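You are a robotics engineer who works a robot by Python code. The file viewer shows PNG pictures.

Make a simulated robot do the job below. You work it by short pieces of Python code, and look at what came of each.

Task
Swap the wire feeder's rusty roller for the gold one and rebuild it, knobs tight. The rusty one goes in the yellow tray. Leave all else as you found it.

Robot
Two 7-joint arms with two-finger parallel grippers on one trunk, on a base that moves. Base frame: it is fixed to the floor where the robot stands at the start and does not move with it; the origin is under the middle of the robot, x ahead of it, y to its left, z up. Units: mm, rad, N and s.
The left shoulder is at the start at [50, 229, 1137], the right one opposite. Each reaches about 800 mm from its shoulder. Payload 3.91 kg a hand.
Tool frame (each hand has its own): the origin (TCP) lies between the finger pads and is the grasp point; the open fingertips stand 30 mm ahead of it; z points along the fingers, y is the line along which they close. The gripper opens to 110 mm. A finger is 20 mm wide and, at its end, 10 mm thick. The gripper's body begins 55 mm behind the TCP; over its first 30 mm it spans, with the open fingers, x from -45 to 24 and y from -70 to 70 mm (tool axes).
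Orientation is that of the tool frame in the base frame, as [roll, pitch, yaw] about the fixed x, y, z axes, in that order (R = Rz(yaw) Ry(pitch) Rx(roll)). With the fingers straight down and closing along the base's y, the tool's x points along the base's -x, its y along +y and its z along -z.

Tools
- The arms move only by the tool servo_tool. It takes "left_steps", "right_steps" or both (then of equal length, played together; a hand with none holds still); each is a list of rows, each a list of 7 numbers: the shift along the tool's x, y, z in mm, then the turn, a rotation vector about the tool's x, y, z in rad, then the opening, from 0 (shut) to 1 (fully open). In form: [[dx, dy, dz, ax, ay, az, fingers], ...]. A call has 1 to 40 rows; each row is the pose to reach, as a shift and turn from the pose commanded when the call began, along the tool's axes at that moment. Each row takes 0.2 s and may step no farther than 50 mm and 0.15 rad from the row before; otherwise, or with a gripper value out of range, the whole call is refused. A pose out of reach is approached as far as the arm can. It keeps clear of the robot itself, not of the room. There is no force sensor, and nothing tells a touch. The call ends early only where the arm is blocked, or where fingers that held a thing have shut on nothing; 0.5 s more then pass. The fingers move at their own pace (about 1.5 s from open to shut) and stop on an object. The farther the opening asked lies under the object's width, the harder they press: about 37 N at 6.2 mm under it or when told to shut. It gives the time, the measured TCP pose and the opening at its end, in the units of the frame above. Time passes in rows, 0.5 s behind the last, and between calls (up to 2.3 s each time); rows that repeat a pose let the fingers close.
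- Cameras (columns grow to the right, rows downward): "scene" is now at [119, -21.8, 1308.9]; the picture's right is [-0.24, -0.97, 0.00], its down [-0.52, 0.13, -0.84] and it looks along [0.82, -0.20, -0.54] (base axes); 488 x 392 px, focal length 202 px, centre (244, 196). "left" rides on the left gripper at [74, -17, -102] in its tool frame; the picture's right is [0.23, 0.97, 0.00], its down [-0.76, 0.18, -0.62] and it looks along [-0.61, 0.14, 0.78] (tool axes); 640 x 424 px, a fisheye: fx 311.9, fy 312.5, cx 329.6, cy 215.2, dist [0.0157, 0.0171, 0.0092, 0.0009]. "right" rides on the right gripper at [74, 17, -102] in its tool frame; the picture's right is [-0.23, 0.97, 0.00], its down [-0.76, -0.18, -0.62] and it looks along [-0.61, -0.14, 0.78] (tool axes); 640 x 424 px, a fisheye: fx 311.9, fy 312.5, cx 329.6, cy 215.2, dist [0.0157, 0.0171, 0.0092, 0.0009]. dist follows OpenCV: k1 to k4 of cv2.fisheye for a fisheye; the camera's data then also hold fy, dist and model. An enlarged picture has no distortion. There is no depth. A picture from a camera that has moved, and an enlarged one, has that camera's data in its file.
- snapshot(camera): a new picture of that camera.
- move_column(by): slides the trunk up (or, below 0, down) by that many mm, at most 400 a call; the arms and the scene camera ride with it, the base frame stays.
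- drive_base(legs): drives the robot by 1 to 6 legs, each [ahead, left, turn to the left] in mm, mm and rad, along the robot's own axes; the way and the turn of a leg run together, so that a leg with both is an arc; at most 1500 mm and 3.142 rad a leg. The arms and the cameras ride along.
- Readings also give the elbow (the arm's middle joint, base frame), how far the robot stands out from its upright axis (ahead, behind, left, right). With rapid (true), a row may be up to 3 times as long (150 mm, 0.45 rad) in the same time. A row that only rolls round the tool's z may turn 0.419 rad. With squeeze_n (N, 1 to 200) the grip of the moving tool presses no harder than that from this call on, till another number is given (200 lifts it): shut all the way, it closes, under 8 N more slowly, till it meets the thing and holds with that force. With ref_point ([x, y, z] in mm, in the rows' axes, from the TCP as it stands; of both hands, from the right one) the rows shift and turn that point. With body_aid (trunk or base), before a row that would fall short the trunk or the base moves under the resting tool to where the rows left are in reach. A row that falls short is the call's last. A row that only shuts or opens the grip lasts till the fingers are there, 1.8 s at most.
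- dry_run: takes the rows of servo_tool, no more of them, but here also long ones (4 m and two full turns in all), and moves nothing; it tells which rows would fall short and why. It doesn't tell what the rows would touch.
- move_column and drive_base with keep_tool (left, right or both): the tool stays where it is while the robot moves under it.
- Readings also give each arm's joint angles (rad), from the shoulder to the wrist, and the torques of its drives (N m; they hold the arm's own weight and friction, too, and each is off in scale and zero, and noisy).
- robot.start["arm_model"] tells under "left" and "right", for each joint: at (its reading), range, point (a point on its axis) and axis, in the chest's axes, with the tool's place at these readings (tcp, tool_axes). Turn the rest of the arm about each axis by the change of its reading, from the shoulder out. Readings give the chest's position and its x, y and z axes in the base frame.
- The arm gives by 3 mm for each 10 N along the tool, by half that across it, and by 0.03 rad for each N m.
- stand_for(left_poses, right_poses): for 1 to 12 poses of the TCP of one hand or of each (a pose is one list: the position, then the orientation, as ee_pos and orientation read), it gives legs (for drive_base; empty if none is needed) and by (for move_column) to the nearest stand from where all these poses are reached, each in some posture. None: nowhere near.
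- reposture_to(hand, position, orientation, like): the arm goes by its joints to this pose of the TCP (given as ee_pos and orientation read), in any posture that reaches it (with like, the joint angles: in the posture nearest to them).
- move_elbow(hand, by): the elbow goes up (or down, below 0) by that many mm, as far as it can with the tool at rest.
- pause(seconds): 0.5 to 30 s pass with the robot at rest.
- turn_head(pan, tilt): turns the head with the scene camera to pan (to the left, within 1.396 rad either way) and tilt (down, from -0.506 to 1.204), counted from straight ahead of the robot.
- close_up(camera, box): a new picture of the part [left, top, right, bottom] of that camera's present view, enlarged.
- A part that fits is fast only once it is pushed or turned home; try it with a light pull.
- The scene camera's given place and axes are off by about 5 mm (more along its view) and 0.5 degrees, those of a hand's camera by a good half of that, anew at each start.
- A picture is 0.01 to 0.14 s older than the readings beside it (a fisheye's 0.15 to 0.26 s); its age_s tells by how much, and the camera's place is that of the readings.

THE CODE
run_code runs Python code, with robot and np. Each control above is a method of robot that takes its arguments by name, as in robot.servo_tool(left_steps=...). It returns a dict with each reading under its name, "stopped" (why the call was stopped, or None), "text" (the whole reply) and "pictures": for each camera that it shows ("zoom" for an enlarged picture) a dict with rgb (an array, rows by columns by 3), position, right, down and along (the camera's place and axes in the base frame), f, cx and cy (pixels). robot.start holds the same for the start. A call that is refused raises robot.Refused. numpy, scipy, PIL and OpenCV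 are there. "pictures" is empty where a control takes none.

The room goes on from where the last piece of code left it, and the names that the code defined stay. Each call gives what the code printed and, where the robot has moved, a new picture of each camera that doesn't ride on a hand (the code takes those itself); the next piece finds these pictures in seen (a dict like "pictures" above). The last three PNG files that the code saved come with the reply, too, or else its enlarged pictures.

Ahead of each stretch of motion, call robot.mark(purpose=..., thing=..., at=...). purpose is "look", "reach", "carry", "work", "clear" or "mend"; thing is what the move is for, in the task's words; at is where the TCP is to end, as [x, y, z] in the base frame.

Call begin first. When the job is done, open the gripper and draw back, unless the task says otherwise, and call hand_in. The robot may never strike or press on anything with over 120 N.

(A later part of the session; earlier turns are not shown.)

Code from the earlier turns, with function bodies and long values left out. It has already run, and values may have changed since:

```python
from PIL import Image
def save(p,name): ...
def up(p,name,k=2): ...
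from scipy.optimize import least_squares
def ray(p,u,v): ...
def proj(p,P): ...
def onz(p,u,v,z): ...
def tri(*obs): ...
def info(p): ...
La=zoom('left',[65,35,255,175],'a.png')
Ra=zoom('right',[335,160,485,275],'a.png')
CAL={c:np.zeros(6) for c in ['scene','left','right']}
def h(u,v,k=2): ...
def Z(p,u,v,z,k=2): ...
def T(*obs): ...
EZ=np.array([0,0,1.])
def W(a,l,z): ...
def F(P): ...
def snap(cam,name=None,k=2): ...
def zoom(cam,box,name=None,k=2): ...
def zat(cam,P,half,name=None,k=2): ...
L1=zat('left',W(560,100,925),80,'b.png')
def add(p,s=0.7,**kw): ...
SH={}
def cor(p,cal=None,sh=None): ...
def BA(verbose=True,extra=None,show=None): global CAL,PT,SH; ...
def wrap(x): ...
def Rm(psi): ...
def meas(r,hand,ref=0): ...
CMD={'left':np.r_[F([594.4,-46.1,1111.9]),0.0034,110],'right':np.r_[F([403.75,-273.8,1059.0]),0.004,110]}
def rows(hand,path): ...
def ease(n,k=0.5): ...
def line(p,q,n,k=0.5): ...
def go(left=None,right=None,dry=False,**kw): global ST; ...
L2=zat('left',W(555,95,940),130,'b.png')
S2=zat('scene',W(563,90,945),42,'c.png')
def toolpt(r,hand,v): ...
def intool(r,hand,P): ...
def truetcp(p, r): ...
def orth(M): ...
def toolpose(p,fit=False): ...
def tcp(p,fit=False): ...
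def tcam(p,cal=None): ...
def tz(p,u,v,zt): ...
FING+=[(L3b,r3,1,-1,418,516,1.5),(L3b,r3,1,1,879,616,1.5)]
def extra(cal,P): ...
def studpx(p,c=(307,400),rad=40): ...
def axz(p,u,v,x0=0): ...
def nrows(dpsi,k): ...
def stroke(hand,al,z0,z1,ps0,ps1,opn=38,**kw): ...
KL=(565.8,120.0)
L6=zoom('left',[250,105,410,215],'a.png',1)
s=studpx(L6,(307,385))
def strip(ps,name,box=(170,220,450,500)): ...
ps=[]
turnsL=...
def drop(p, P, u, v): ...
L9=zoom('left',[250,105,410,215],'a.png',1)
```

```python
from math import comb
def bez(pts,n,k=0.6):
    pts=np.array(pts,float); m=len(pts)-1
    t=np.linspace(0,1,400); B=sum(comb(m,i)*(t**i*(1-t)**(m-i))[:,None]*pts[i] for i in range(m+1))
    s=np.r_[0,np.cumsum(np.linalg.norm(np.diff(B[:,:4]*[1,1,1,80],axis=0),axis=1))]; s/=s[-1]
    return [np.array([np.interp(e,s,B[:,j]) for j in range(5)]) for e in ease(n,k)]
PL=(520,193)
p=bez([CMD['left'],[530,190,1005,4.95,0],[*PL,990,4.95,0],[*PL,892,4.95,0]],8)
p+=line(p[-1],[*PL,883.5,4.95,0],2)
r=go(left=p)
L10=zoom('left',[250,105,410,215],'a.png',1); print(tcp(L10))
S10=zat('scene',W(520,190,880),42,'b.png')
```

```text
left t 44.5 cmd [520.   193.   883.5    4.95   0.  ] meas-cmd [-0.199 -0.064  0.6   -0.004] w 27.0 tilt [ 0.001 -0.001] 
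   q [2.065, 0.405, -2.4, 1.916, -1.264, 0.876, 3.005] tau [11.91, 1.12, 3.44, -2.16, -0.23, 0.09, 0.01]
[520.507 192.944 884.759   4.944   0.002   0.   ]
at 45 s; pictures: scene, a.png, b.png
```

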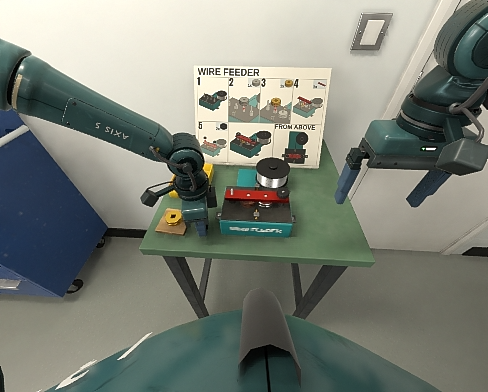

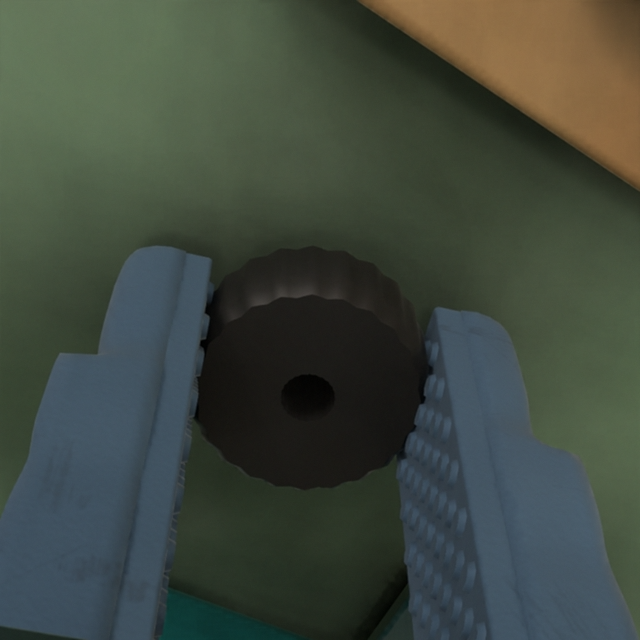

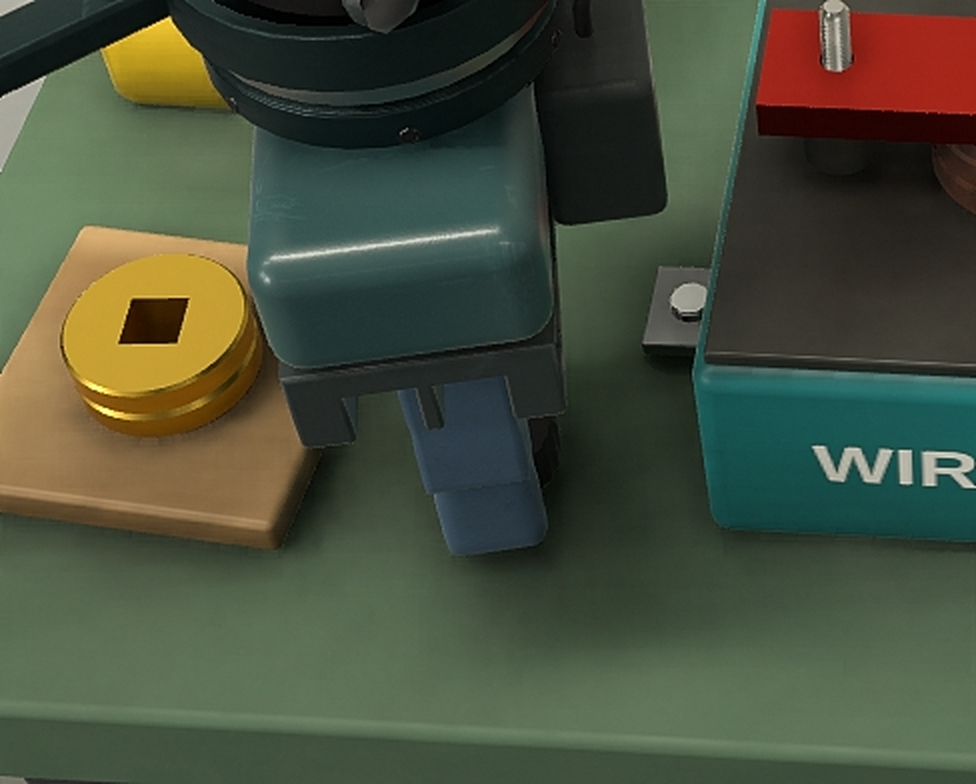

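```python
robot.mark(purpose="clear",thing="left knob",at=W(535,225,1000).tolist())
c=CMD['left'].copy(); c[4]=40
p=[c]+bez([c,[*PL,950,4.95,44],[535,225,1000,4.712,56]],5)
r=go(left=p)
L11=zat('left',W(537,267,877),50,'a.png'); print(tcp(L11))
KR=(565.7,-0.1)
CMD['right'][:4]=[469.6,-134.9,1058.8,0.005]
p=bez([CMD['right'],[545,-30,1055,-3.0,70],[*KR,1000,-4.6,50]],14,0.3)
print(np.diff(np.array(p)[:,3]))
go(right=p,dry=True)
robot.mark(purpose="reach",thing="right knob of the wire feeder",at=W(*KR,970).tolist())
r12=go(right=p); print([l for l in r12['text'].split('\n') if 'allow' in l])
R12=zat('right',W(560,10,935),130,'b.png'); print(tcp(R12))
R12b=zoom('right',[250,105,410,215],'c.png')
```

```text
left t 46.4 cmd [ 535.     225.    1000.       4.712   56.   ] meas-cmd [ 1.206 -0.425  2.6   -0.003] w 55.6 tilt [-0.004  0.003] 
   q [2.264, 0.572, -2.274, 1.88, -1.072, 1.18, 2.562] tau [10.38, 0.02, 3.53, -3.15, -0.17, 0.13, -0.01]
[ 535.758  224.167 1002.155    4.708   -0.003    0.003]
[-0.283 -0.313 -0.338 -0.357 -0.371 -0.378 -0.379 -0.374 -0.363 -0.345
 -0.32  -0.288 -0.25 ]
DRY every row is in reach
Traceback (most recent call last):
  File "code24", line 13, in <module>
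    r12=go(right=p); print([l for l in r12['text'].split('\n') if 'allow' in l])
  File "code10", line 29, in go
    r=robot.servo_tool(**args,**kw); ST=r; SHOT[0]+=1
Refused: row 1 steps farther than a row can; nothing moved
at 46 s; pictures: scene, a.png
```

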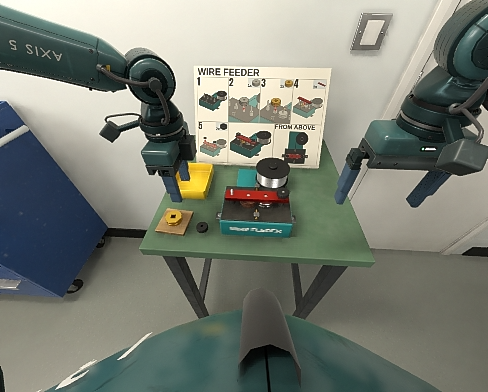

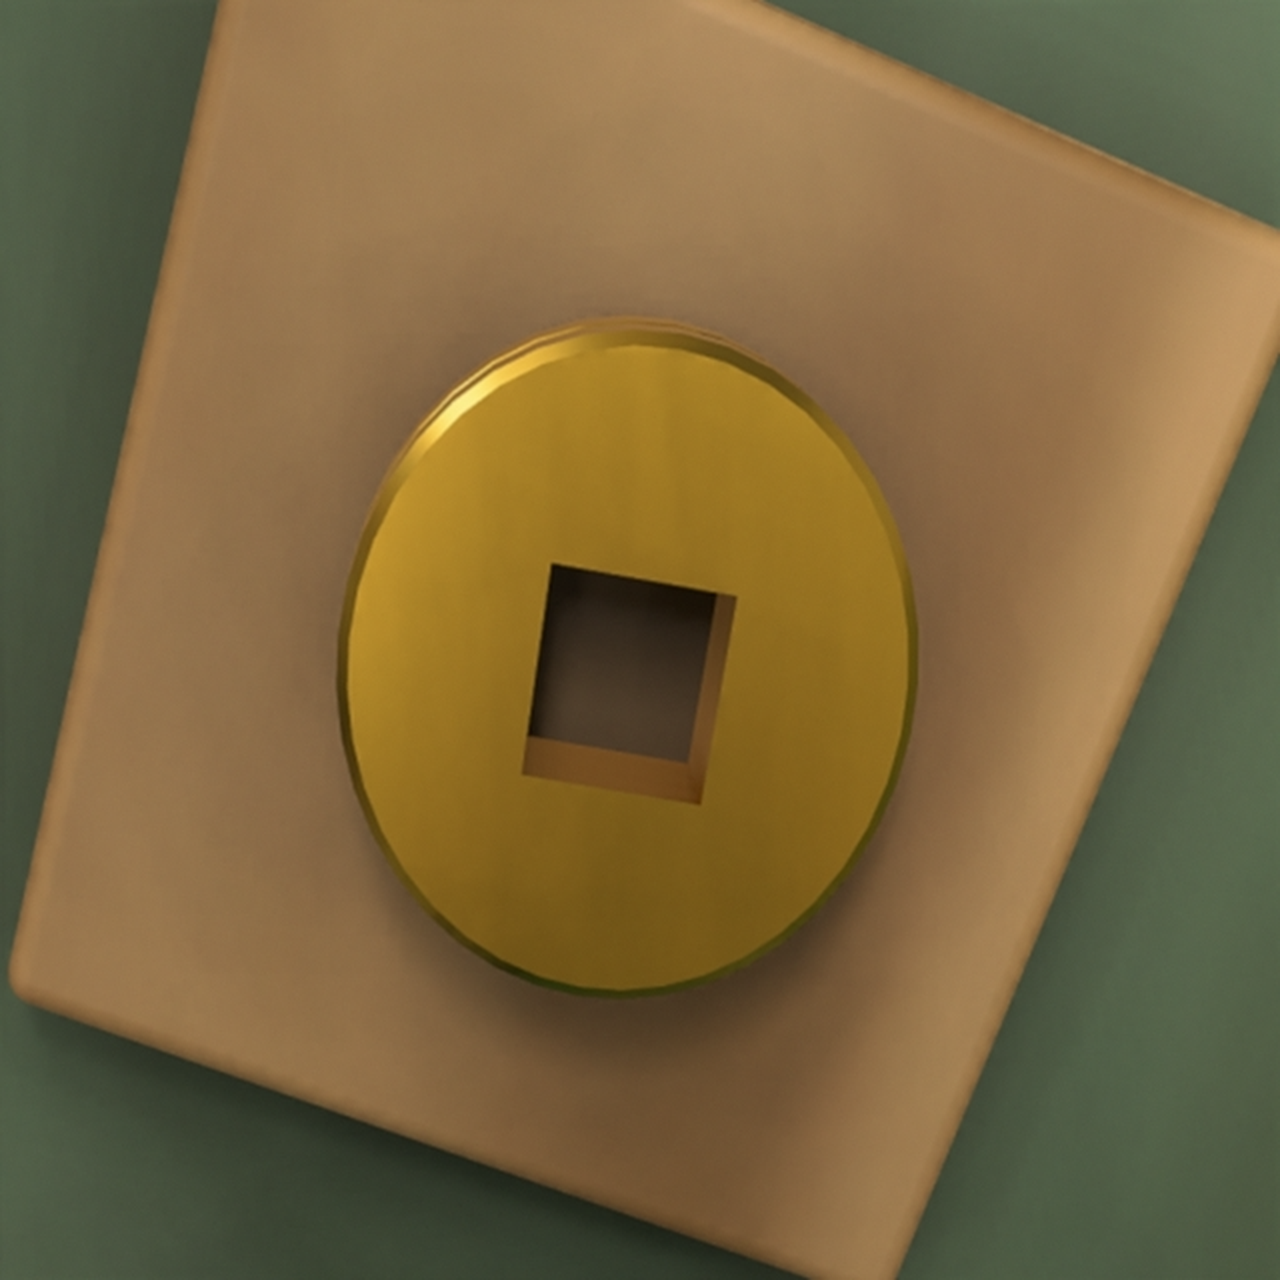

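```python
p=bez([CMD['right'],[545,-30,1055,-3.0,70],[*KR,1000,-4.6,50]],17,0.5)
r12=go(right=p,rapid=True); print([l for l in r12['text'].split('\n') if 'allow' in l or 'trunk' in l])
R12=zat('right',W(560,10,935),130,'b.png'); print(tcp(R12))
R12b=zoom('right',[250,105,410,215],'c.png')
L12=zat('left',W(537,267,877),50); print(tcp(L12))
```

```text
right t 50.4 cmd [ 565.7   -0.1 1000.    -4.6   50. ] meas-cmd [-0.22   3.145  0.5   -0.001] w 49.4 tilt [-0.002 -0.002] 
   q [1.852, 0.414, -1.765, 1.639, -1.316, 1.482, 2.653] tau [13.93, 0.32, 5.91, -1.65, -0.12, 0.05, -0.09]
["right joints allow a turn about the tool's z of: [0.349, -5.585]", 'trunk travel left (down, up): [-357.0, 146.0]']
[ 564.967    2.159 1001.673   -4.601   -0.004   -0.001]
[ 536.379  225.853 1001.626    4.71    -0.001    0.003]
at 50 s; pictures: scene, b.png, c.png
```

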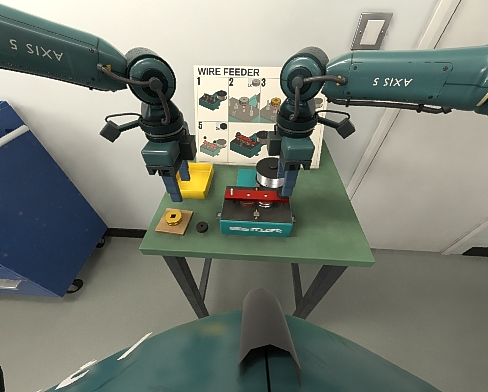

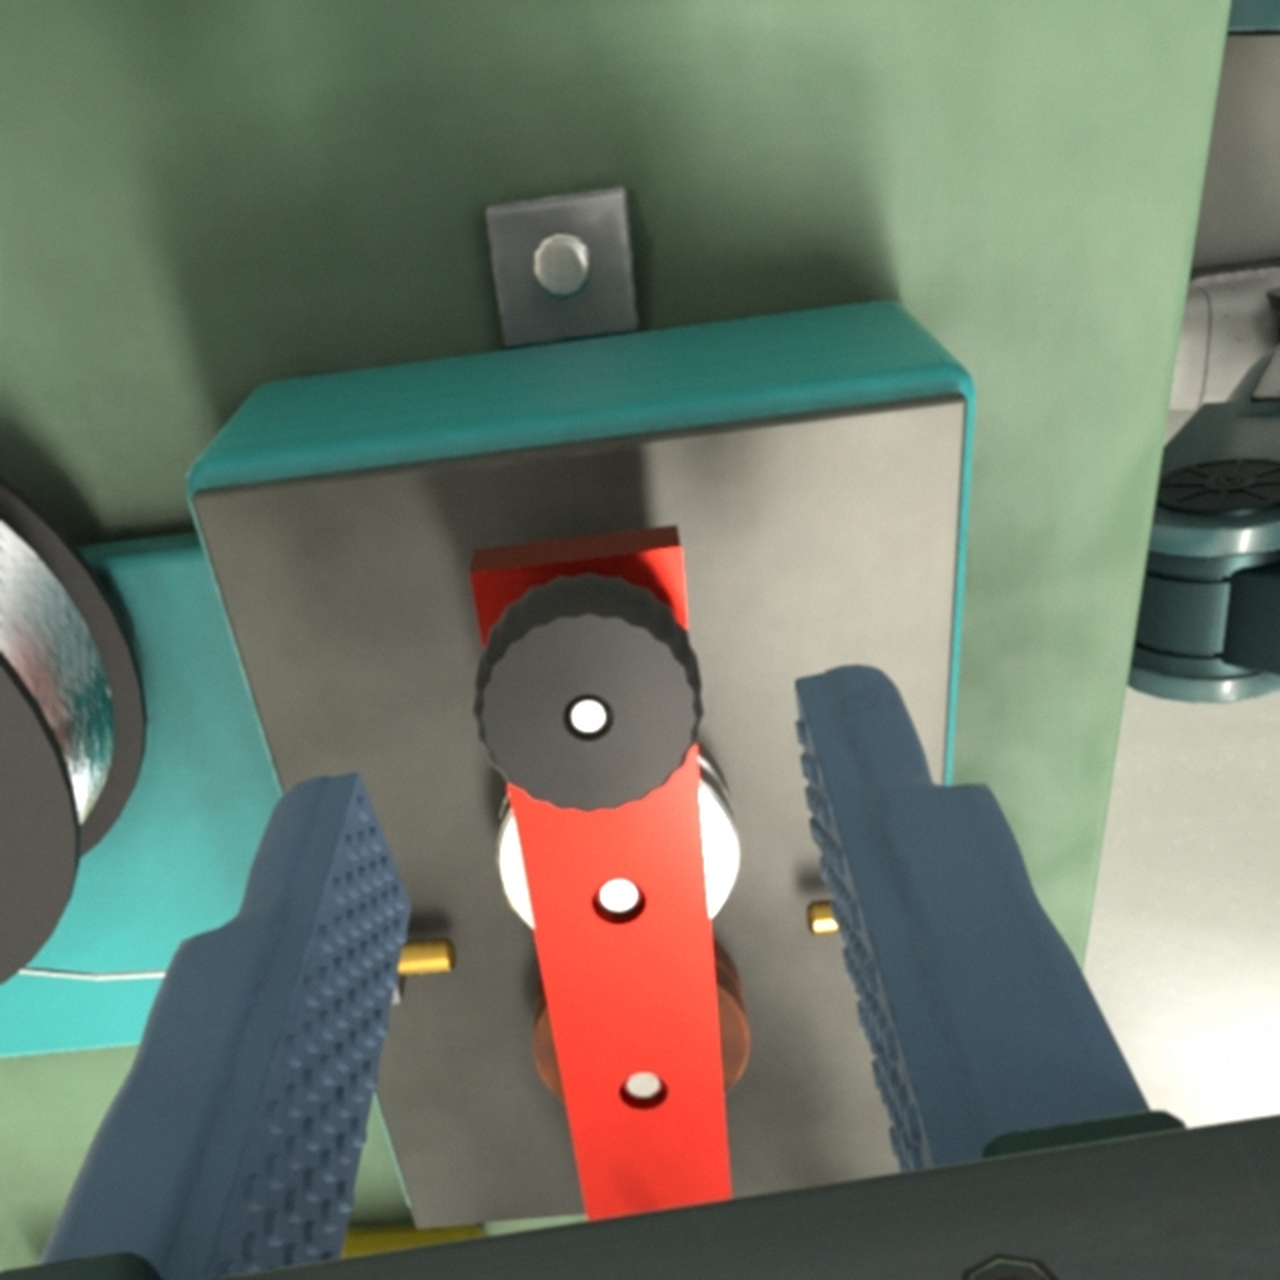

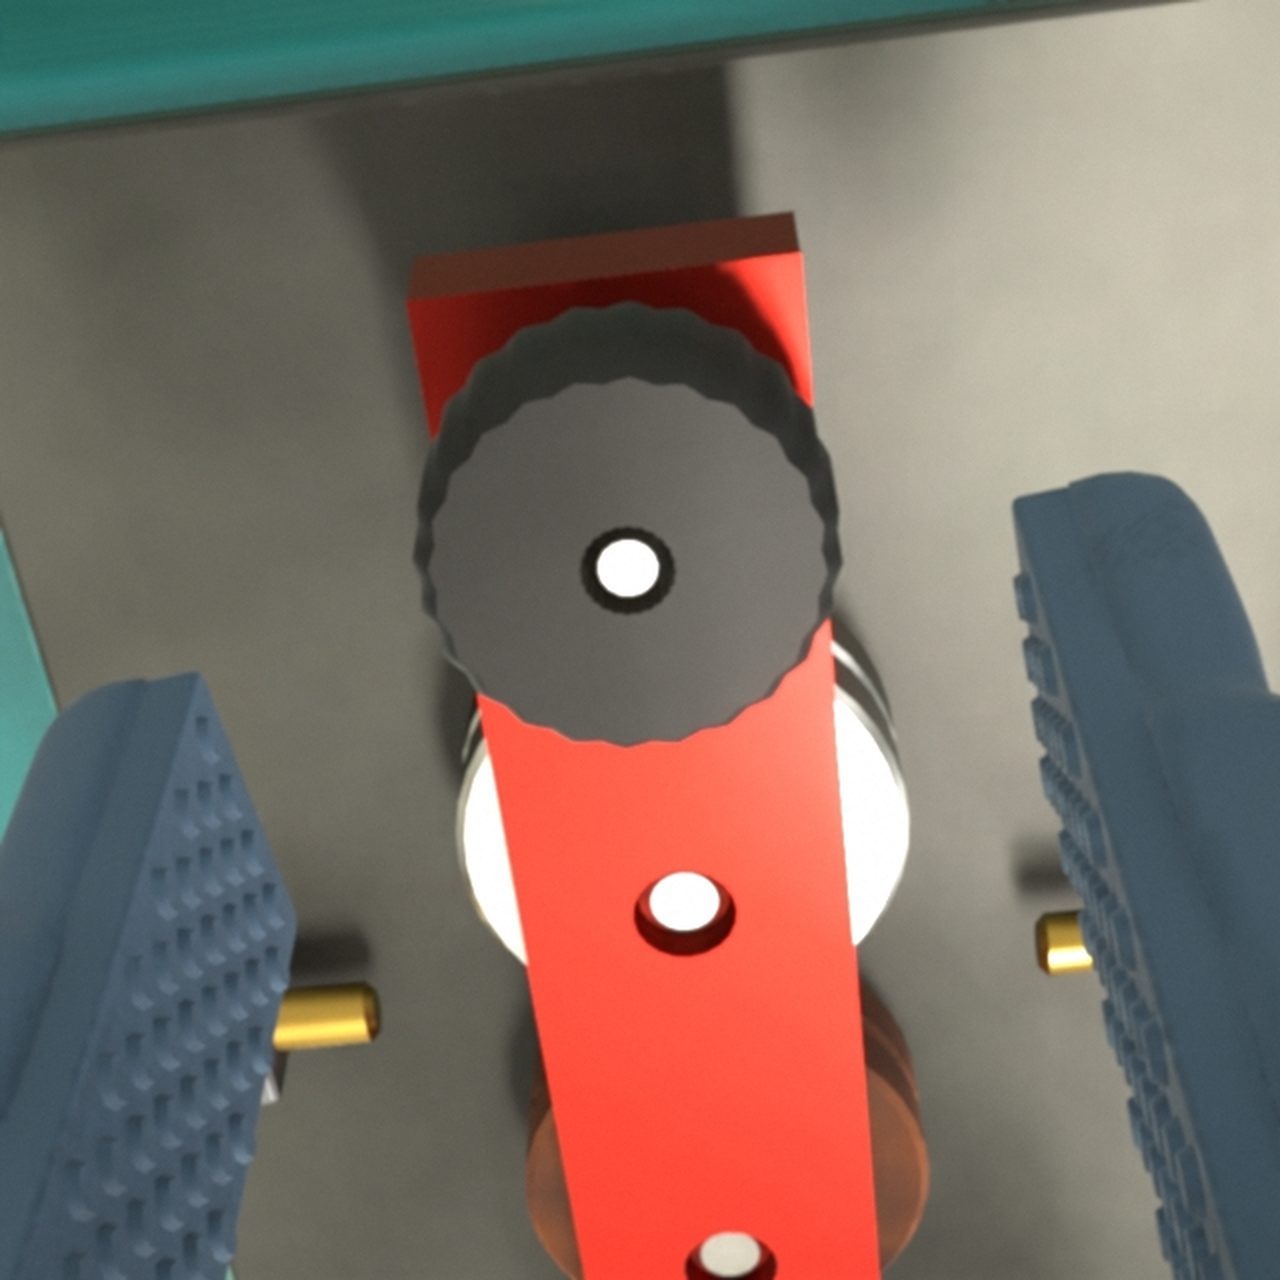

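```python
add(R12,studR=(588,716),pinS=(619,895),pinD=(643,1085),pFR=(964,401),pBR=(195,494),pBL=(415,1226),boltR=(561,264))
add(Ra,boltR=(131,587))
add(R12b,studR=(627,568),pinS=(684,901),pinD=(730,1254))
add(L11,hFL=(551,563),hBL=(737,597),hBR=(701,805),hFR=(522,774))
FING+=[(R12b,r12,1,-1,200,672,1.5),(R12b,r12,1,1,1012,500,1.5),(R12b,r12,-1,-1,298,918,2.5)]
SSH=np.array([.5,.5,.5,.001,.001,.001])
BA(extra=extra,show=['studL','studR','pinD','pinS','bFLt','bFRt','pFL','boltL','boltR','hFR','hFL','hBL','hBR'])
print(extra(CAL,PT).round(1))
print(tcp(R12,True)); zt=tcp(R12,True)[2]-PT['studR'][2]; print(tz(R12b,627,568,zt))
```

```text
cost 87.58448808030145 293
scene [-3.6  2.  11.9] [ 6.1  1.9 -4.2] sd [1.1 1.2 0.7] [2.5 2.2 1.3]
left [ 1.   2.2 -2.3] [ 1.7 -0.3  3.5] sd [0.2 0.2 0.3] [1.5 1.4 1.2]
right [ 0.8 -0.1  1. ] [-0.3 -1.  -1. ] sd [0.3 0.3 0.4] [1.8 1.6 1.3]
studL [565.74 119.87 952.93] [0.3 0.2 0.4] [0.4, 0.5, 0.1, 0.2, 0.3, 0.1, 0.2]
studR [565.47  -0.01 952.87] [0.3 0.3 0.4] [0.5, 0.6, 0.9, 0.3, 0.1, 0.2, 0.2]
pinD [565.58  80.49 936.24] [0.3 0.2 0.4] [0.2, 0.3, 0.5, 0.3, 0.4, 0.9, 0.2, 0.4, 0.4, 1.0]
pinS [565.44  39.49 936.16] [0.3 0.2 0.4] [0.5, 0.4, 0.2, 0.2, 0.3, 0.2, 0.3, 0.2, 0.3, 0.2]
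bFLt [552.02 134.77 937.8 ] [0.3 0.2 0.4] [0.5, 0.2, 0.7, 0.2, 2.1, 0.4, 0.2]
bFRt [551.45 -14.8  937.76] [0.3 0.3 0.4] [1.1, 0.1, 0.3, 0.2, 0.5, 0.8]
pFL [509.28 141.59 910.1 ] [0.3 0.2 0.5] [0.6, 1.1, 0.8, 0.3, 0.2, 0.8, 0.2]
boltL [565.67 156.88 857.92] [0.4 0.3 0.8] [1.2, 0.8, 0.5, 0.3, 1.1, 0.3]
boltR [565.74 -37.22 856.92] [0.4 0.4 0.8] [0.5, 0.6]
hFR [531.21 261.83 877.52] [0.4 0.3 0.6] [0.2, 0.6, 0.4, 0.4]
hFL [530.25 274.44 877.56] [0.4 0.3 0.6] [0.2, 0.7, 0.3, 0.2]
hBL [542.81 275.37 877.6 ] [0.4 0.4 0.6] [0.5, 0.6, 0.2, 0.5]
hBR [543.8  262.79 877.57] [0.4 0.3 0.6] [0.2, 0.3, 0.4, 0.1]
[ 0.1  0.1  0.1  3.2  1.1 -0.9 -0.4  0.4 -0.4  0.   0.2 -0.9  0.   1.7
  0.9 -0.5  1.2  0.5 -0.8 -0.1 -0.5  0.6  1.2  0.8 -0.9 -0.7  1.4  0.4
 -1.9 -1.  -0.3 -0.2  0.2 -0.8  0.2  1.3  0.6 -0.1  0.9 -0.8]
[ 565.427    1.861 1001.28    -4.602   -0.003   -0.002]
[ 1.77  -0.034 48.408]
at 50 s; pictures: none, as the robot has not moved
```

```python
KR=(565.7,-1.2)
p=line(CMD['right'],[*KR,969.4,-4.75,42],4); p+=[p[-1]*[1,1,1,1,0]]
r13=go(right=p)
R13=zoom('right',[250,105,410,215],'a.png',1); print(tcp(R13)); 
c=proj(tcam(R13),[0,0,17.4]); s=studpx(R13,c); X=onz(tcam(R13),*s[:2],tcp(R13)[2]-PT['studR'][2]); print(c,s,X)
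if np.hypot(*X[:2])<1.2 and 25<r13['right_grip_width']<30:
    robot.mark(purpose="work",thing="right knob: unscrew",at=W(*KR,976).tolist())
    r=go(right=line(CMD['right'],[*KR,970.6,0.9,0],16,0.25))
    R14=zoom('right',[250,105,410,215],'b.png',1); print(tcp(R14)); print(studpx(R14,c))
    turnsR=5.65/2/np.pi
```

```text
right t 52.3 cmd [565.7   -1.2  969.4   -4.75   0.  ] meas-cmd [-0.109  1.967  0.5    0.   ] w 27.7 tilt [ 0.002 -0.002] 
   q [1.812, 0.414, -1.806, 1.656, -1.363, 1.421, 2.813] tau [16.01, 1.14, 6.61, -2.64, -0.32, -0.14, -0.1]
[564.412   1.296 969.643  -4.749   0.     -0.002]
[315.723 414.632] (np.float64(313.53283767038414), np.float64(404.4262701363073), np.int64(419), np.int64(807)) [ 1.826  0.167 16.771]
at 52 s; pictures: scene, a.png
```

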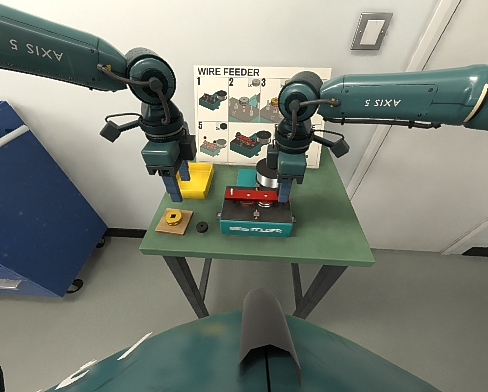

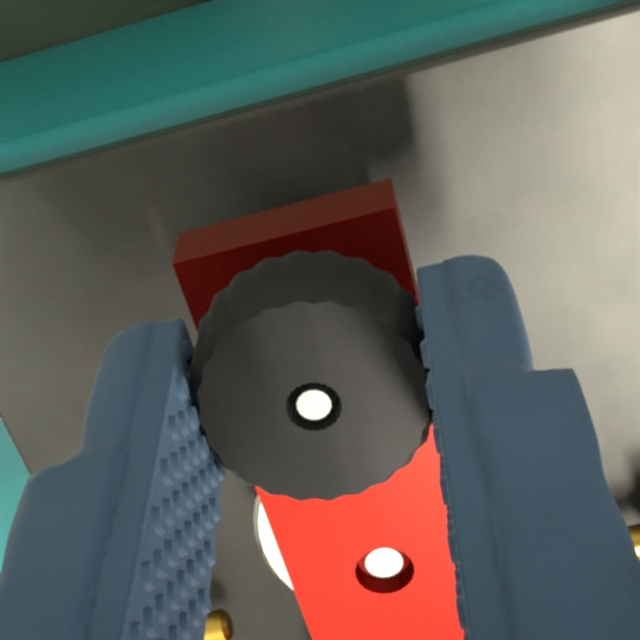

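```python
def xh(psi): return np.array([-np.cos(psi),-np.sin(psi)])
def yh(psi): return np.array([-np.sin(psi),np.cos(psi)])
def ecc(hand,centre,e,z1,ps1,n,k=0.25):
    c=CMD[hand].copy(); c[:2]+=e[0]*xh(c[3])+e[1]*yh(c[3])
    p=line(c,[*centre,z1,ps1,0],n,k)
    for i,q in enumerate(p):
        q[:2]=c[:2]+(np.array(centre)-c[:2])*min(1,(i+1)/4)-e[0]*xh(q[3])-e[1]*yh(q[3])
    return p
KR=(565.7,-1.8)
robot.mark(purpose="work",thing="right knob: unscrew",at=W(*KR,976).tolist())
p=ecc('right',KR,(1.6,0),970.3,0.9,16)
try: r=go(right=p)
except robot.Refused as e:
    print(e); r=go(right=p,rapid=True)
R14=zoom('right',[250,105,410,215],'a.png',1); print(tcp(R14)); print(studpx(R14,(314,400)))
turnsR=5.65/2/np.pi
if not r['stopped']:
    z0=969.5+turnsR
    r=stroke('right',KR,z0,z0+1.2,-4.75,0.9); turnsR+=5.65/2/np.pi
    R15=zoom('right',[250,105,410,215],'b.png',1); print(tcp(R15)); print(studpx(R15,(314,400)))
```

```text
right t 55.9 cmd [566.695  -0.547 970.3     0.9     0.   ] meas-cmd [ 0.188  0.578  1.    -0.004] w 27.7 tilt [-0.003 -0.003] 
   q [1.637, 0.433, -1.583, 1.651, -1.508, 1.583, -2.817] tau [16.14, 2.07, 7.27, -1.88, -0.95, 0.25, -0.07]
[566.199   1.678 970.864   0.897  -0.002  -0.002]
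(np.float64(313.56845965770174), np.float64(400.3166259168704), np.int64(415), np.int64(818))
right t 63.8 cmd [565.7    -1.8   971.599   0.9     0.   ] meas-cmd [-0.504  0.23   1.901  0.001] w 27.7 tilt [-0.007 -0.005] 
   q [1.648, 0.438, -1.593, 1.656, -1.494, 1.581, -2.824] tau [14.69, 1.25, 6.51, -2.39, -0.98, -0.05, -0.08]
[563.597  -0.787 971.777   0.904  -0.008  -0.004]
(np.float64(319.10327455919395), np.float64(416.647355163728), np.int64(431), np.int64(794))
at 64 s; pictures: scene, a.png, b.png
```

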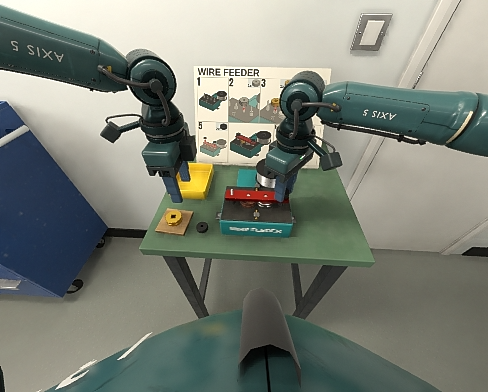

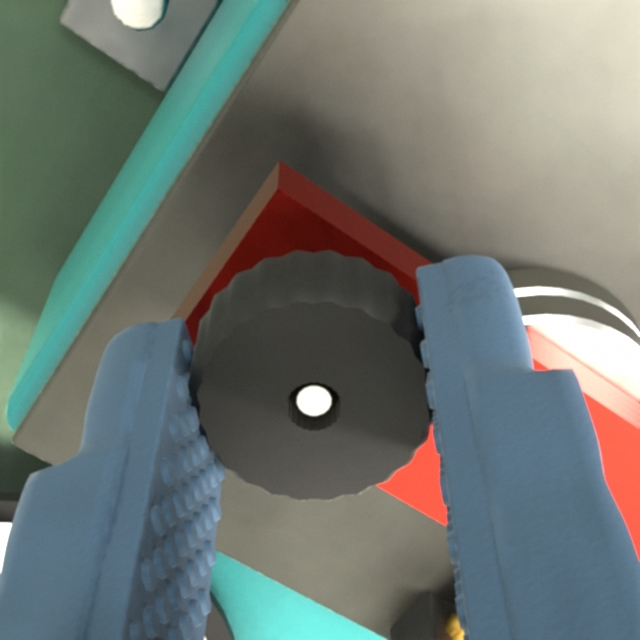

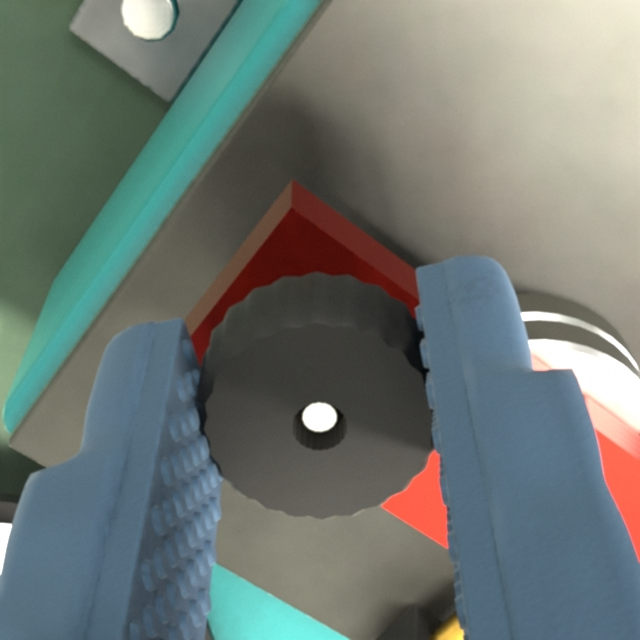

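```python
KR=(565.9,-1.0); ps=[]
for i in range(3):
    z0=969.6+turnsR
    r=stroke('right',KR,z0,z0+3.0,-4.75,0.92); turnsR+=5.67/(2*np.pi)
    p=zoom('right',[250,105,410,215]); ps.append(p); d=tcp(p)[2]-CMD['right'][2]; print('turns',turnsR,'dz',d,tcp(p))
    if r['stopped'] or d>-0.6: break
Image.fromarray(np.hstack([p['rgb'][130:540,150:480] for p in ps])).save('a.png')
```

```text
right t 71.7 cmd [565.9    -1.    974.398   0.92    0.   ] meas-cmd [-0.257 -0.004 -2.098  0.003] w 27.0 tilt [-0.005 -0.005] 
   q [1.637, 0.436, -1.576, 1.655, -1.506, 1.593, -2.841] tau [16.86, 2.29, 8.07, -1.76, -0.61, 0.05, -0.11]
turns 2.700859384269464 dz -3.1989248711483924 [565.328  -0.269 971.2     0.925  -0.006  -0.003]
right t 79.3 cmd [565.9    -1.    975.301   0.92    0.   ] meas-cmd [-0.416 -0.161 -2.801 -0.   ] w 26.8 tilt [-0.004 -0.004] 
   q [1.634, 0.438, -1.571, 1.658, -1.51, 1.597, -2.838] tau [17.43, 2.99, 8.29, -2.1, -0.75, 0.34, -0.12]
turns 3.603267911600511 dz -3.051907911627609 [565.619  -0.126 972.249   0.923  -0.003  -0.004]
right t 87.2 cmd [565.9    -1.    976.203   0.92    0.   ] meas-cmd [-0.538  0.536  0.097 -0.   ] w 27.0 tilt [-0.005  0.004] 
   q [1.637, 0.44, -1.567, 1.655, -1.503, 1.595, -2.843] tau [14.03, 0.88, 6.31, -0.77, -0.31, -0.07, 0.0]
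turns 4.505676438931557 dz -1.1500504566223526 [565.816  -0.644 975.053   0.92   -0.003   0.005]
at 87 s; pictures: scene, a.png
```

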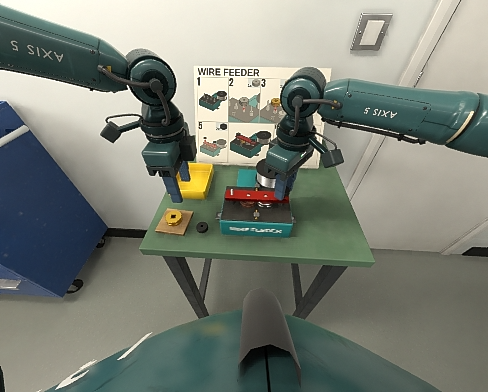

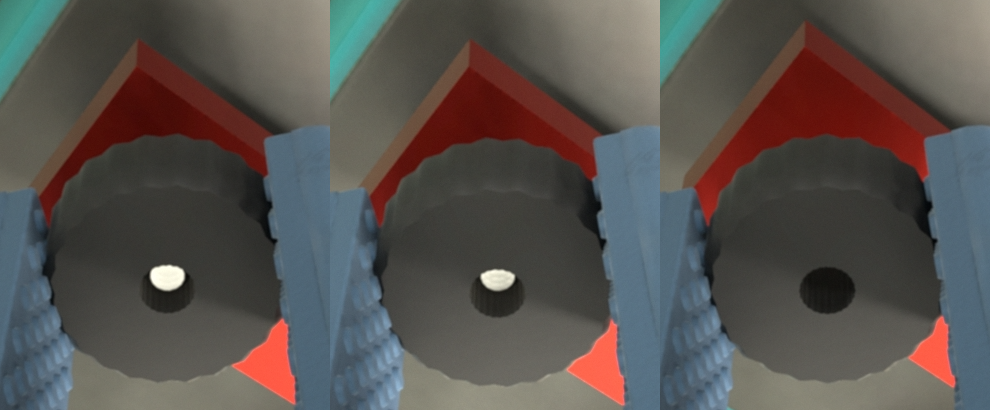

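```python
PR=(545,-120)
robot.mark(purpose="carry",thing="right knob, to the table beside the feeder",at=W(*PR,883).tolist())
r=go(right=line(CMD['right'],[*KR,995,0.92,0],4))
R19=zoom('right',[250,105,410,215],'a.png',1); print(tcp(R19))
if not r['stopped'] and abs(tcp(R19)[2]-995)<2.5 and r['right_grip_width']>25:
    p=bez([CMD['right'],[550,-110,1005,0.75,0],[*PR,990,0.72,0],[*PR,892,0.72,0]],8)
    p+=line(p[-1],[*PR,882.8,0.72,0],2)
    r=go(right=p)
    R20=zoom('right',[250,105,410,215],'b.png',1); print(tcp(R20))
    S20=zat('scene',W(563,50,930),42,'c.png')
```

```text
right t 88.5 cmd [565.9   -1.   995.     0.92   0.  ] meas-cmd [ 0.382  0.94  -1.9   -0.005] w 27.0 tilt [-0.003  0.005] 
   q [1.667, 0.436, -1.546, 1.646, -1.475, 1.627, -2.841] tau [13.91, 0.33, 6.38, -1.42, -0.04, 0.04, -0.1]
[566.355   1.289 994.369   0.918  -0.003   0.003]
right t 90.8 cmd [ 545.   -120.    882.8     0.72    0.  ] meas-cmd [-0.787 -1.155 -1.1   -0.003] w 27.0 tilt [-0.005  0.   ] 
   q [1.499, 0.803, -1.682, 1.859, -1.662, 1.429, -2.791] tau [12.97, 0.74, 6.12, -0.1, -0.01, -0.06, -0.06]
[ 544.159 -121.197  882.204    0.718   -0.003    0.001]
at 91 s; pictures: scene, a.png, b.png, c.png
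```

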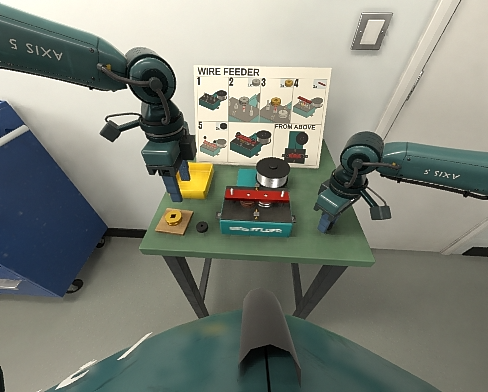

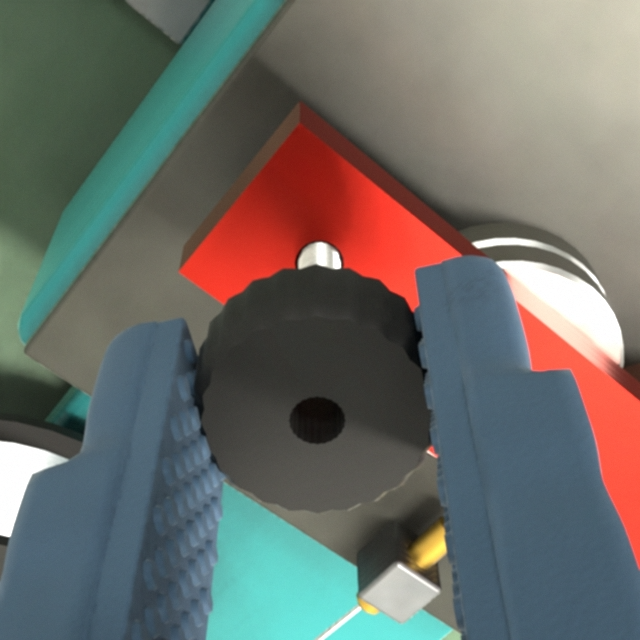

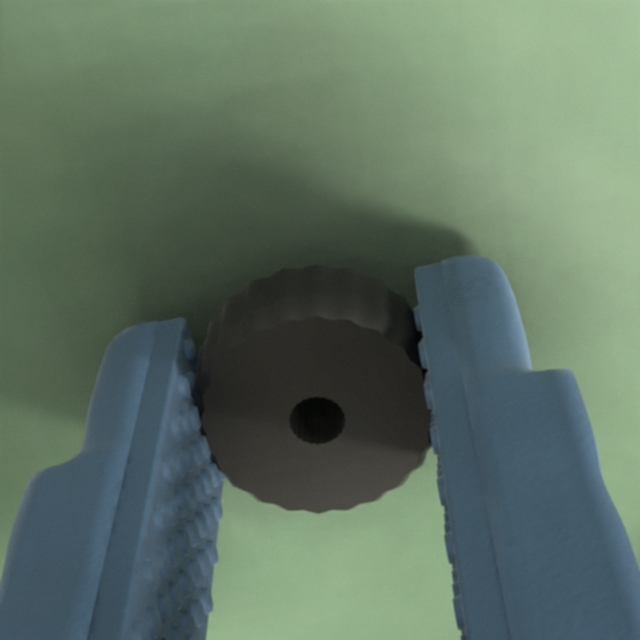

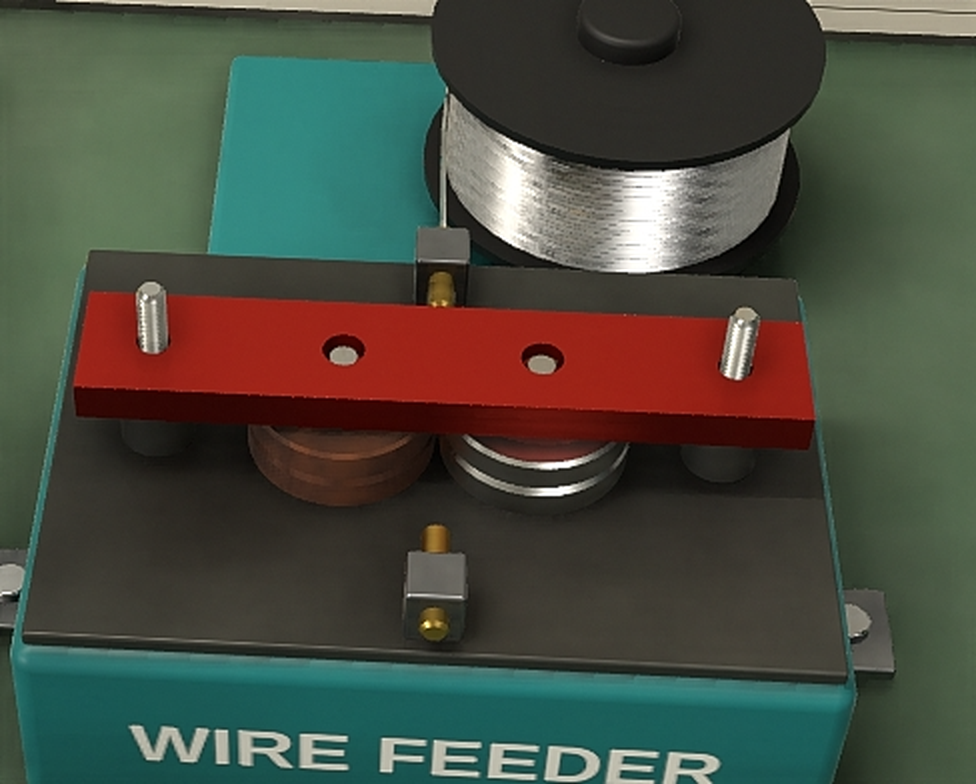

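```python
BAR=(565.8,59.3); PB=-1.573
c=CMD['right'].copy(); c[4]=42
p1=[c]+line(c,[*PR,925,0.72,44],2,0.0)
p2=bez([p1[-1],[*PR,1020,0.3,44],[560,20,1030,PB,44],[*BAR,1015,PB,44],[*BAR,975,PB,44]],13,0.4)
p2+=line(p2[-1],[*BAR,959.6,PB,42],2)
print(np.array(p2))
go(right=p1+p2+line(p2[-1],[*BAR,1000,PB,0],2),dry=True)
```

```text
[[ 545.151 -118.594  940.045    0.635   44.   ]
 [ 545.711 -113.412  956.279    0.497   44.   ]
 [ 546.737 -103.971  971.589    0.31    44.   ]
 [ 548.182  -90.782  984.827    0.088   44.   ]
 [ 549.962  -74.671  995.634   -0.156   44.   ]
 [ 551.999  -56.431 1003.976   -0.409   44.   ]
 [ 554.221  -36.762 1009.881   -0.662   44.   ]
 [ 556.566  -16.3   1013.317   -0.907   44.   ]
 [ 558.973    4.342 1014.102   -1.133   44.   ]
 [ 561.376   24.483 1011.71    -1.33    44.   ]
 [ 563.654   42.966 1004.777   -1.484   44.   ]
 [ 565.345   56.017  991.086   -1.563   44.   ]
 [ 565.8     59.3    975.      -1.573   44.   ]
 [ 565.8     59.3    967.3     -1.573   43.   ]
 [ 565.8     59.3    959.6     -1.573   42.   ]]
DRY every row is in reach
at 91 s; pictures: scene
```

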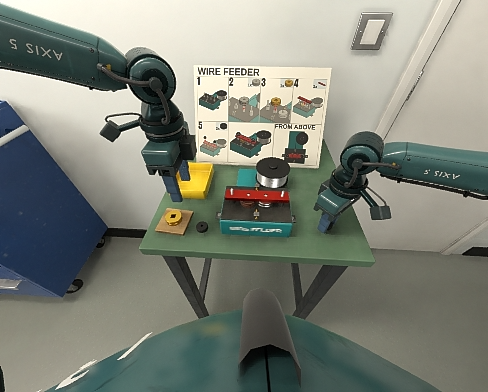

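```python
robot.mark(purpose="clear",thing="right knob",at=W(*PR,925).tolist())
r=go(right=p1)
R21=zoom('right',[250,105,410,215]); print(tcp(R21))
robot.mark(purpose="reach",thing="red bar of the wire feeder",at=W(*BAR,959.6).tolist())
r22=go(right=p2,rapid=True)
R22=zoom('right',[170,0,490,280],'a.png'); print(tcp(R22))
S22=zat('scene',W(563,60,940),42,'b.png')
```

```text
right t 92.2 cmd [ 545.   -120.    925.      0.72   44.  ] meas-cmd [-0.572 -2.137 -0.5   -0.003] w 45.1 tilt [-0.005  0.001] 
   q [1.567, 0.815, -1.632, 1.878, -1.588, 1.511, -2.791] tau [12.57, 0.36, 5.91, -0.42, -0.06, -0.02, -0.04]
[ 545.128 -120.613  925.686    0.716   -0.003    0.003]
right t 95.7 cmd [565.8    59.3   959.6    -1.573  42.   ] meas-cmd [ 2.212  0.207  0.    -0.002] w 42.0 tilt [-0.005  0.001] 
   q [1.676, 0.251, -1.669, 1.522, -1.459, 1.506, -0.302] tau [14.74, 1.03, 5.98, -0.96, -0.09, -0.07, -0.02]
[568.055  58.213 958.862  -1.572  -0.005   0.   ]
at 96 s; pictures: scene, a.png, b.png
```

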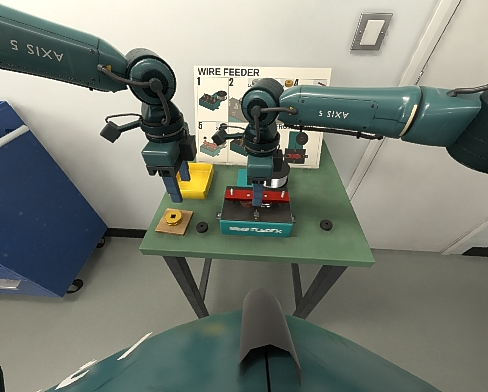

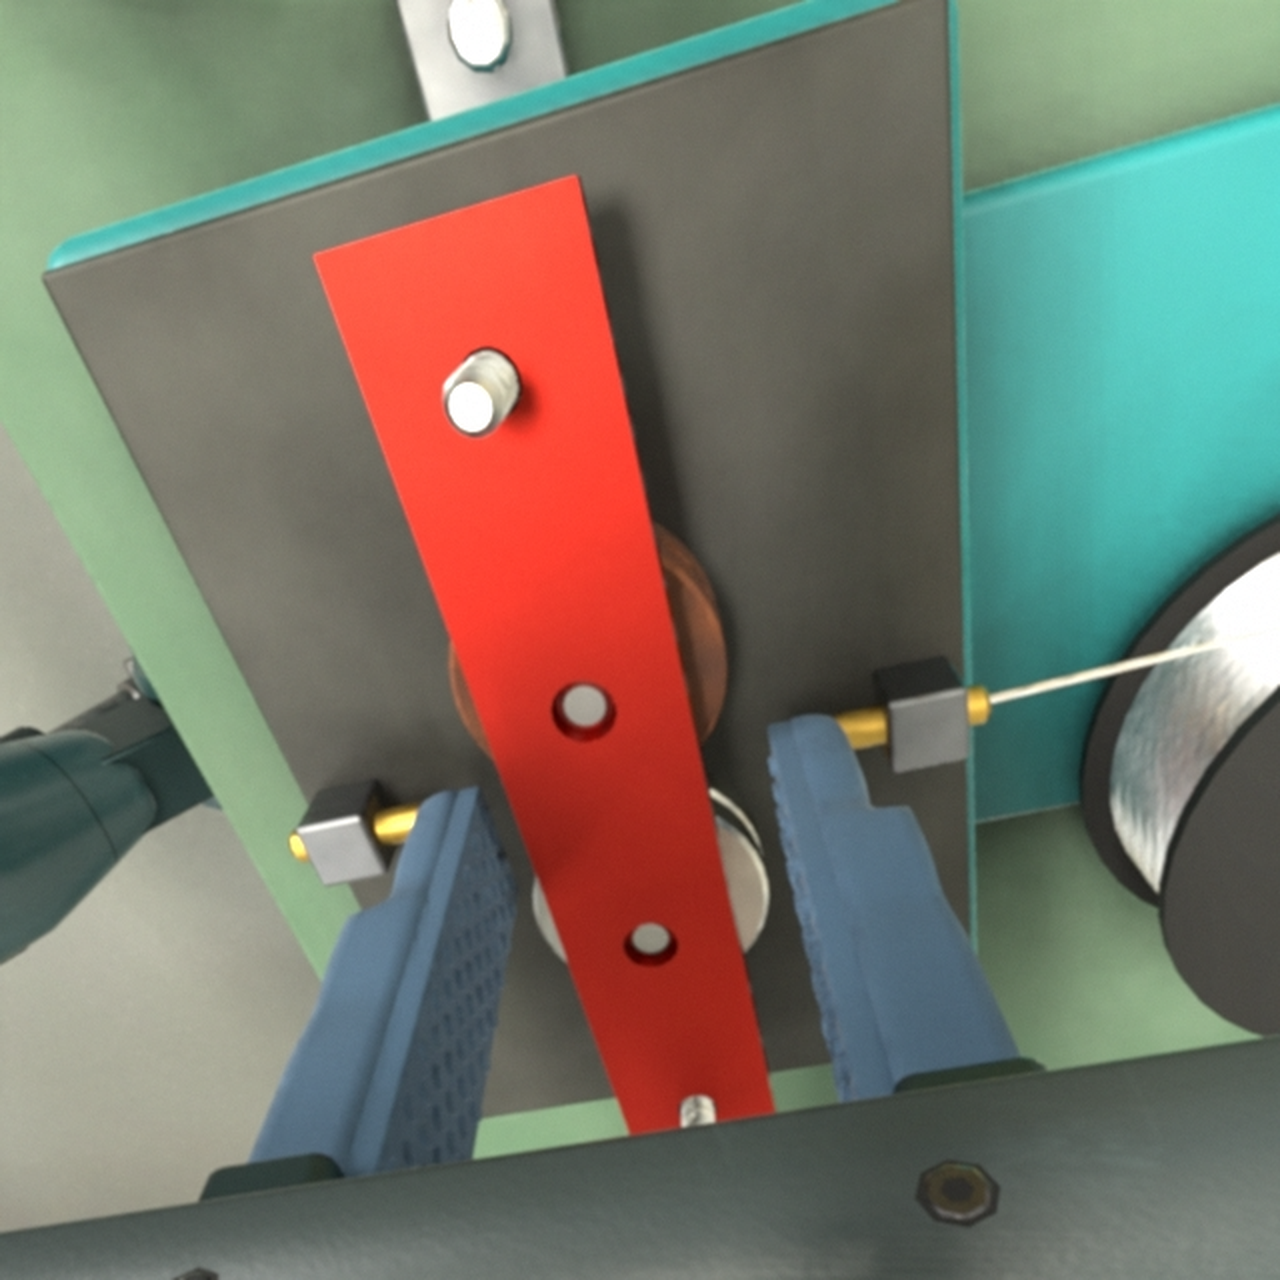

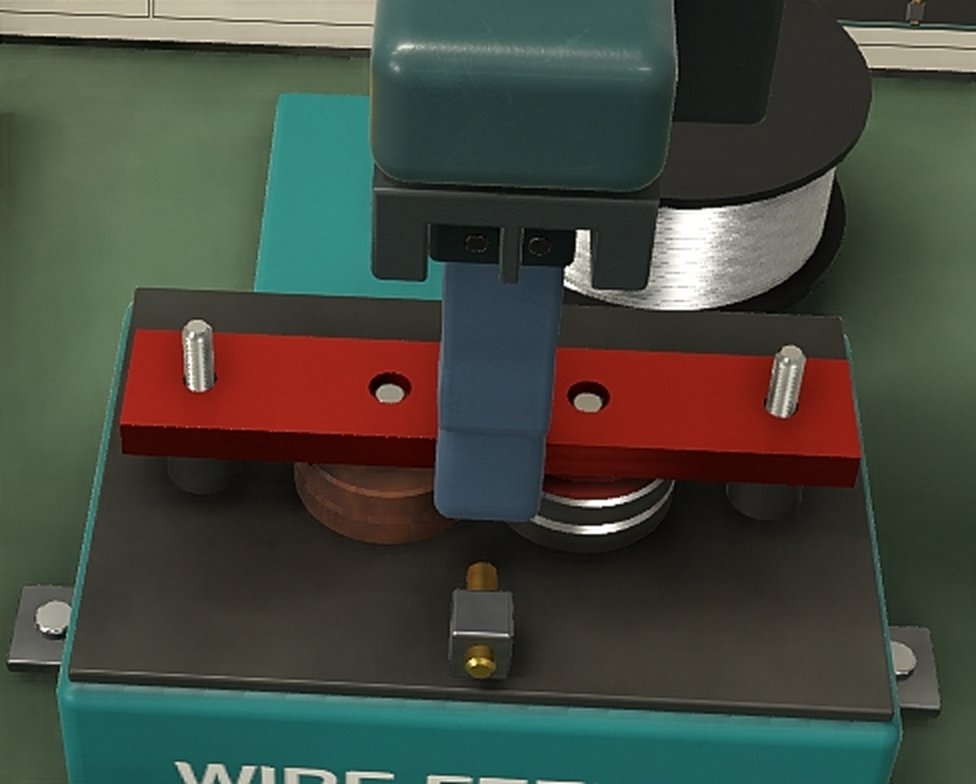

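```python
def pnp(p,s=0.6,**kw):
    key=(p['cam'],p['shot'])
    def res(x):
        q=cor(p,None,{key:x})
        return np.concatenate([(proj(q,PT[n])-h(*uv))/s for n,uv in kw.items()]+[x/np.array([.8,.8,.8,.0012,.0012,.0012])])
    o=least_squares(res,np.zeros(6),x_scale=SSH); SH[key]=o.x
    print('pnp',tcp(p,True),'res',np.abs(o.fun[:-6]).max().round(1))
    return tcp(p,True)
o=dict(studL=(470,407),pinD=(585,706),pinS=(651,939),bFLt=(314,256),bBLt=(579,175),pFL=(44,276),boltL=(478,28))
t=pnp(R22,**o); add(R22,**o)
BAR=(565.8-(t[0]-565.6)*0.9,59.5)
p=[np.array([*BAR,960,PB,34]),np.array([*BAR,960,PB,0])]
r23=go(right=p)
R23=zoom('right',[170,0,490,280],'a.png'); print(tcp(R23))
R23L=zat('right',PT['studL'],45,'b.png',1)
```

```text
pnp [567.795  58.708 958.933  -1.573  -0.006   0.001] res 2.6
right t 96.9 cmd [563.825  59.5   960.     -1.573   0.   ] meas-cmd [ 1.934 -1.147 -0.5   -0.002] w 26.7 tilt [-0.003  0.001] 
   q [1.677, 0.257, -1.669, 1.538, -1.463, 1.504, -0.291] tau [14.7, 0.96, 5.74, -0.04, 0.45, 0.07, 0.04]
[564.356  58.351 958.489  -1.573  -0.002   0.001]
at 97 s; pictures: scene, a.png, b.png
```

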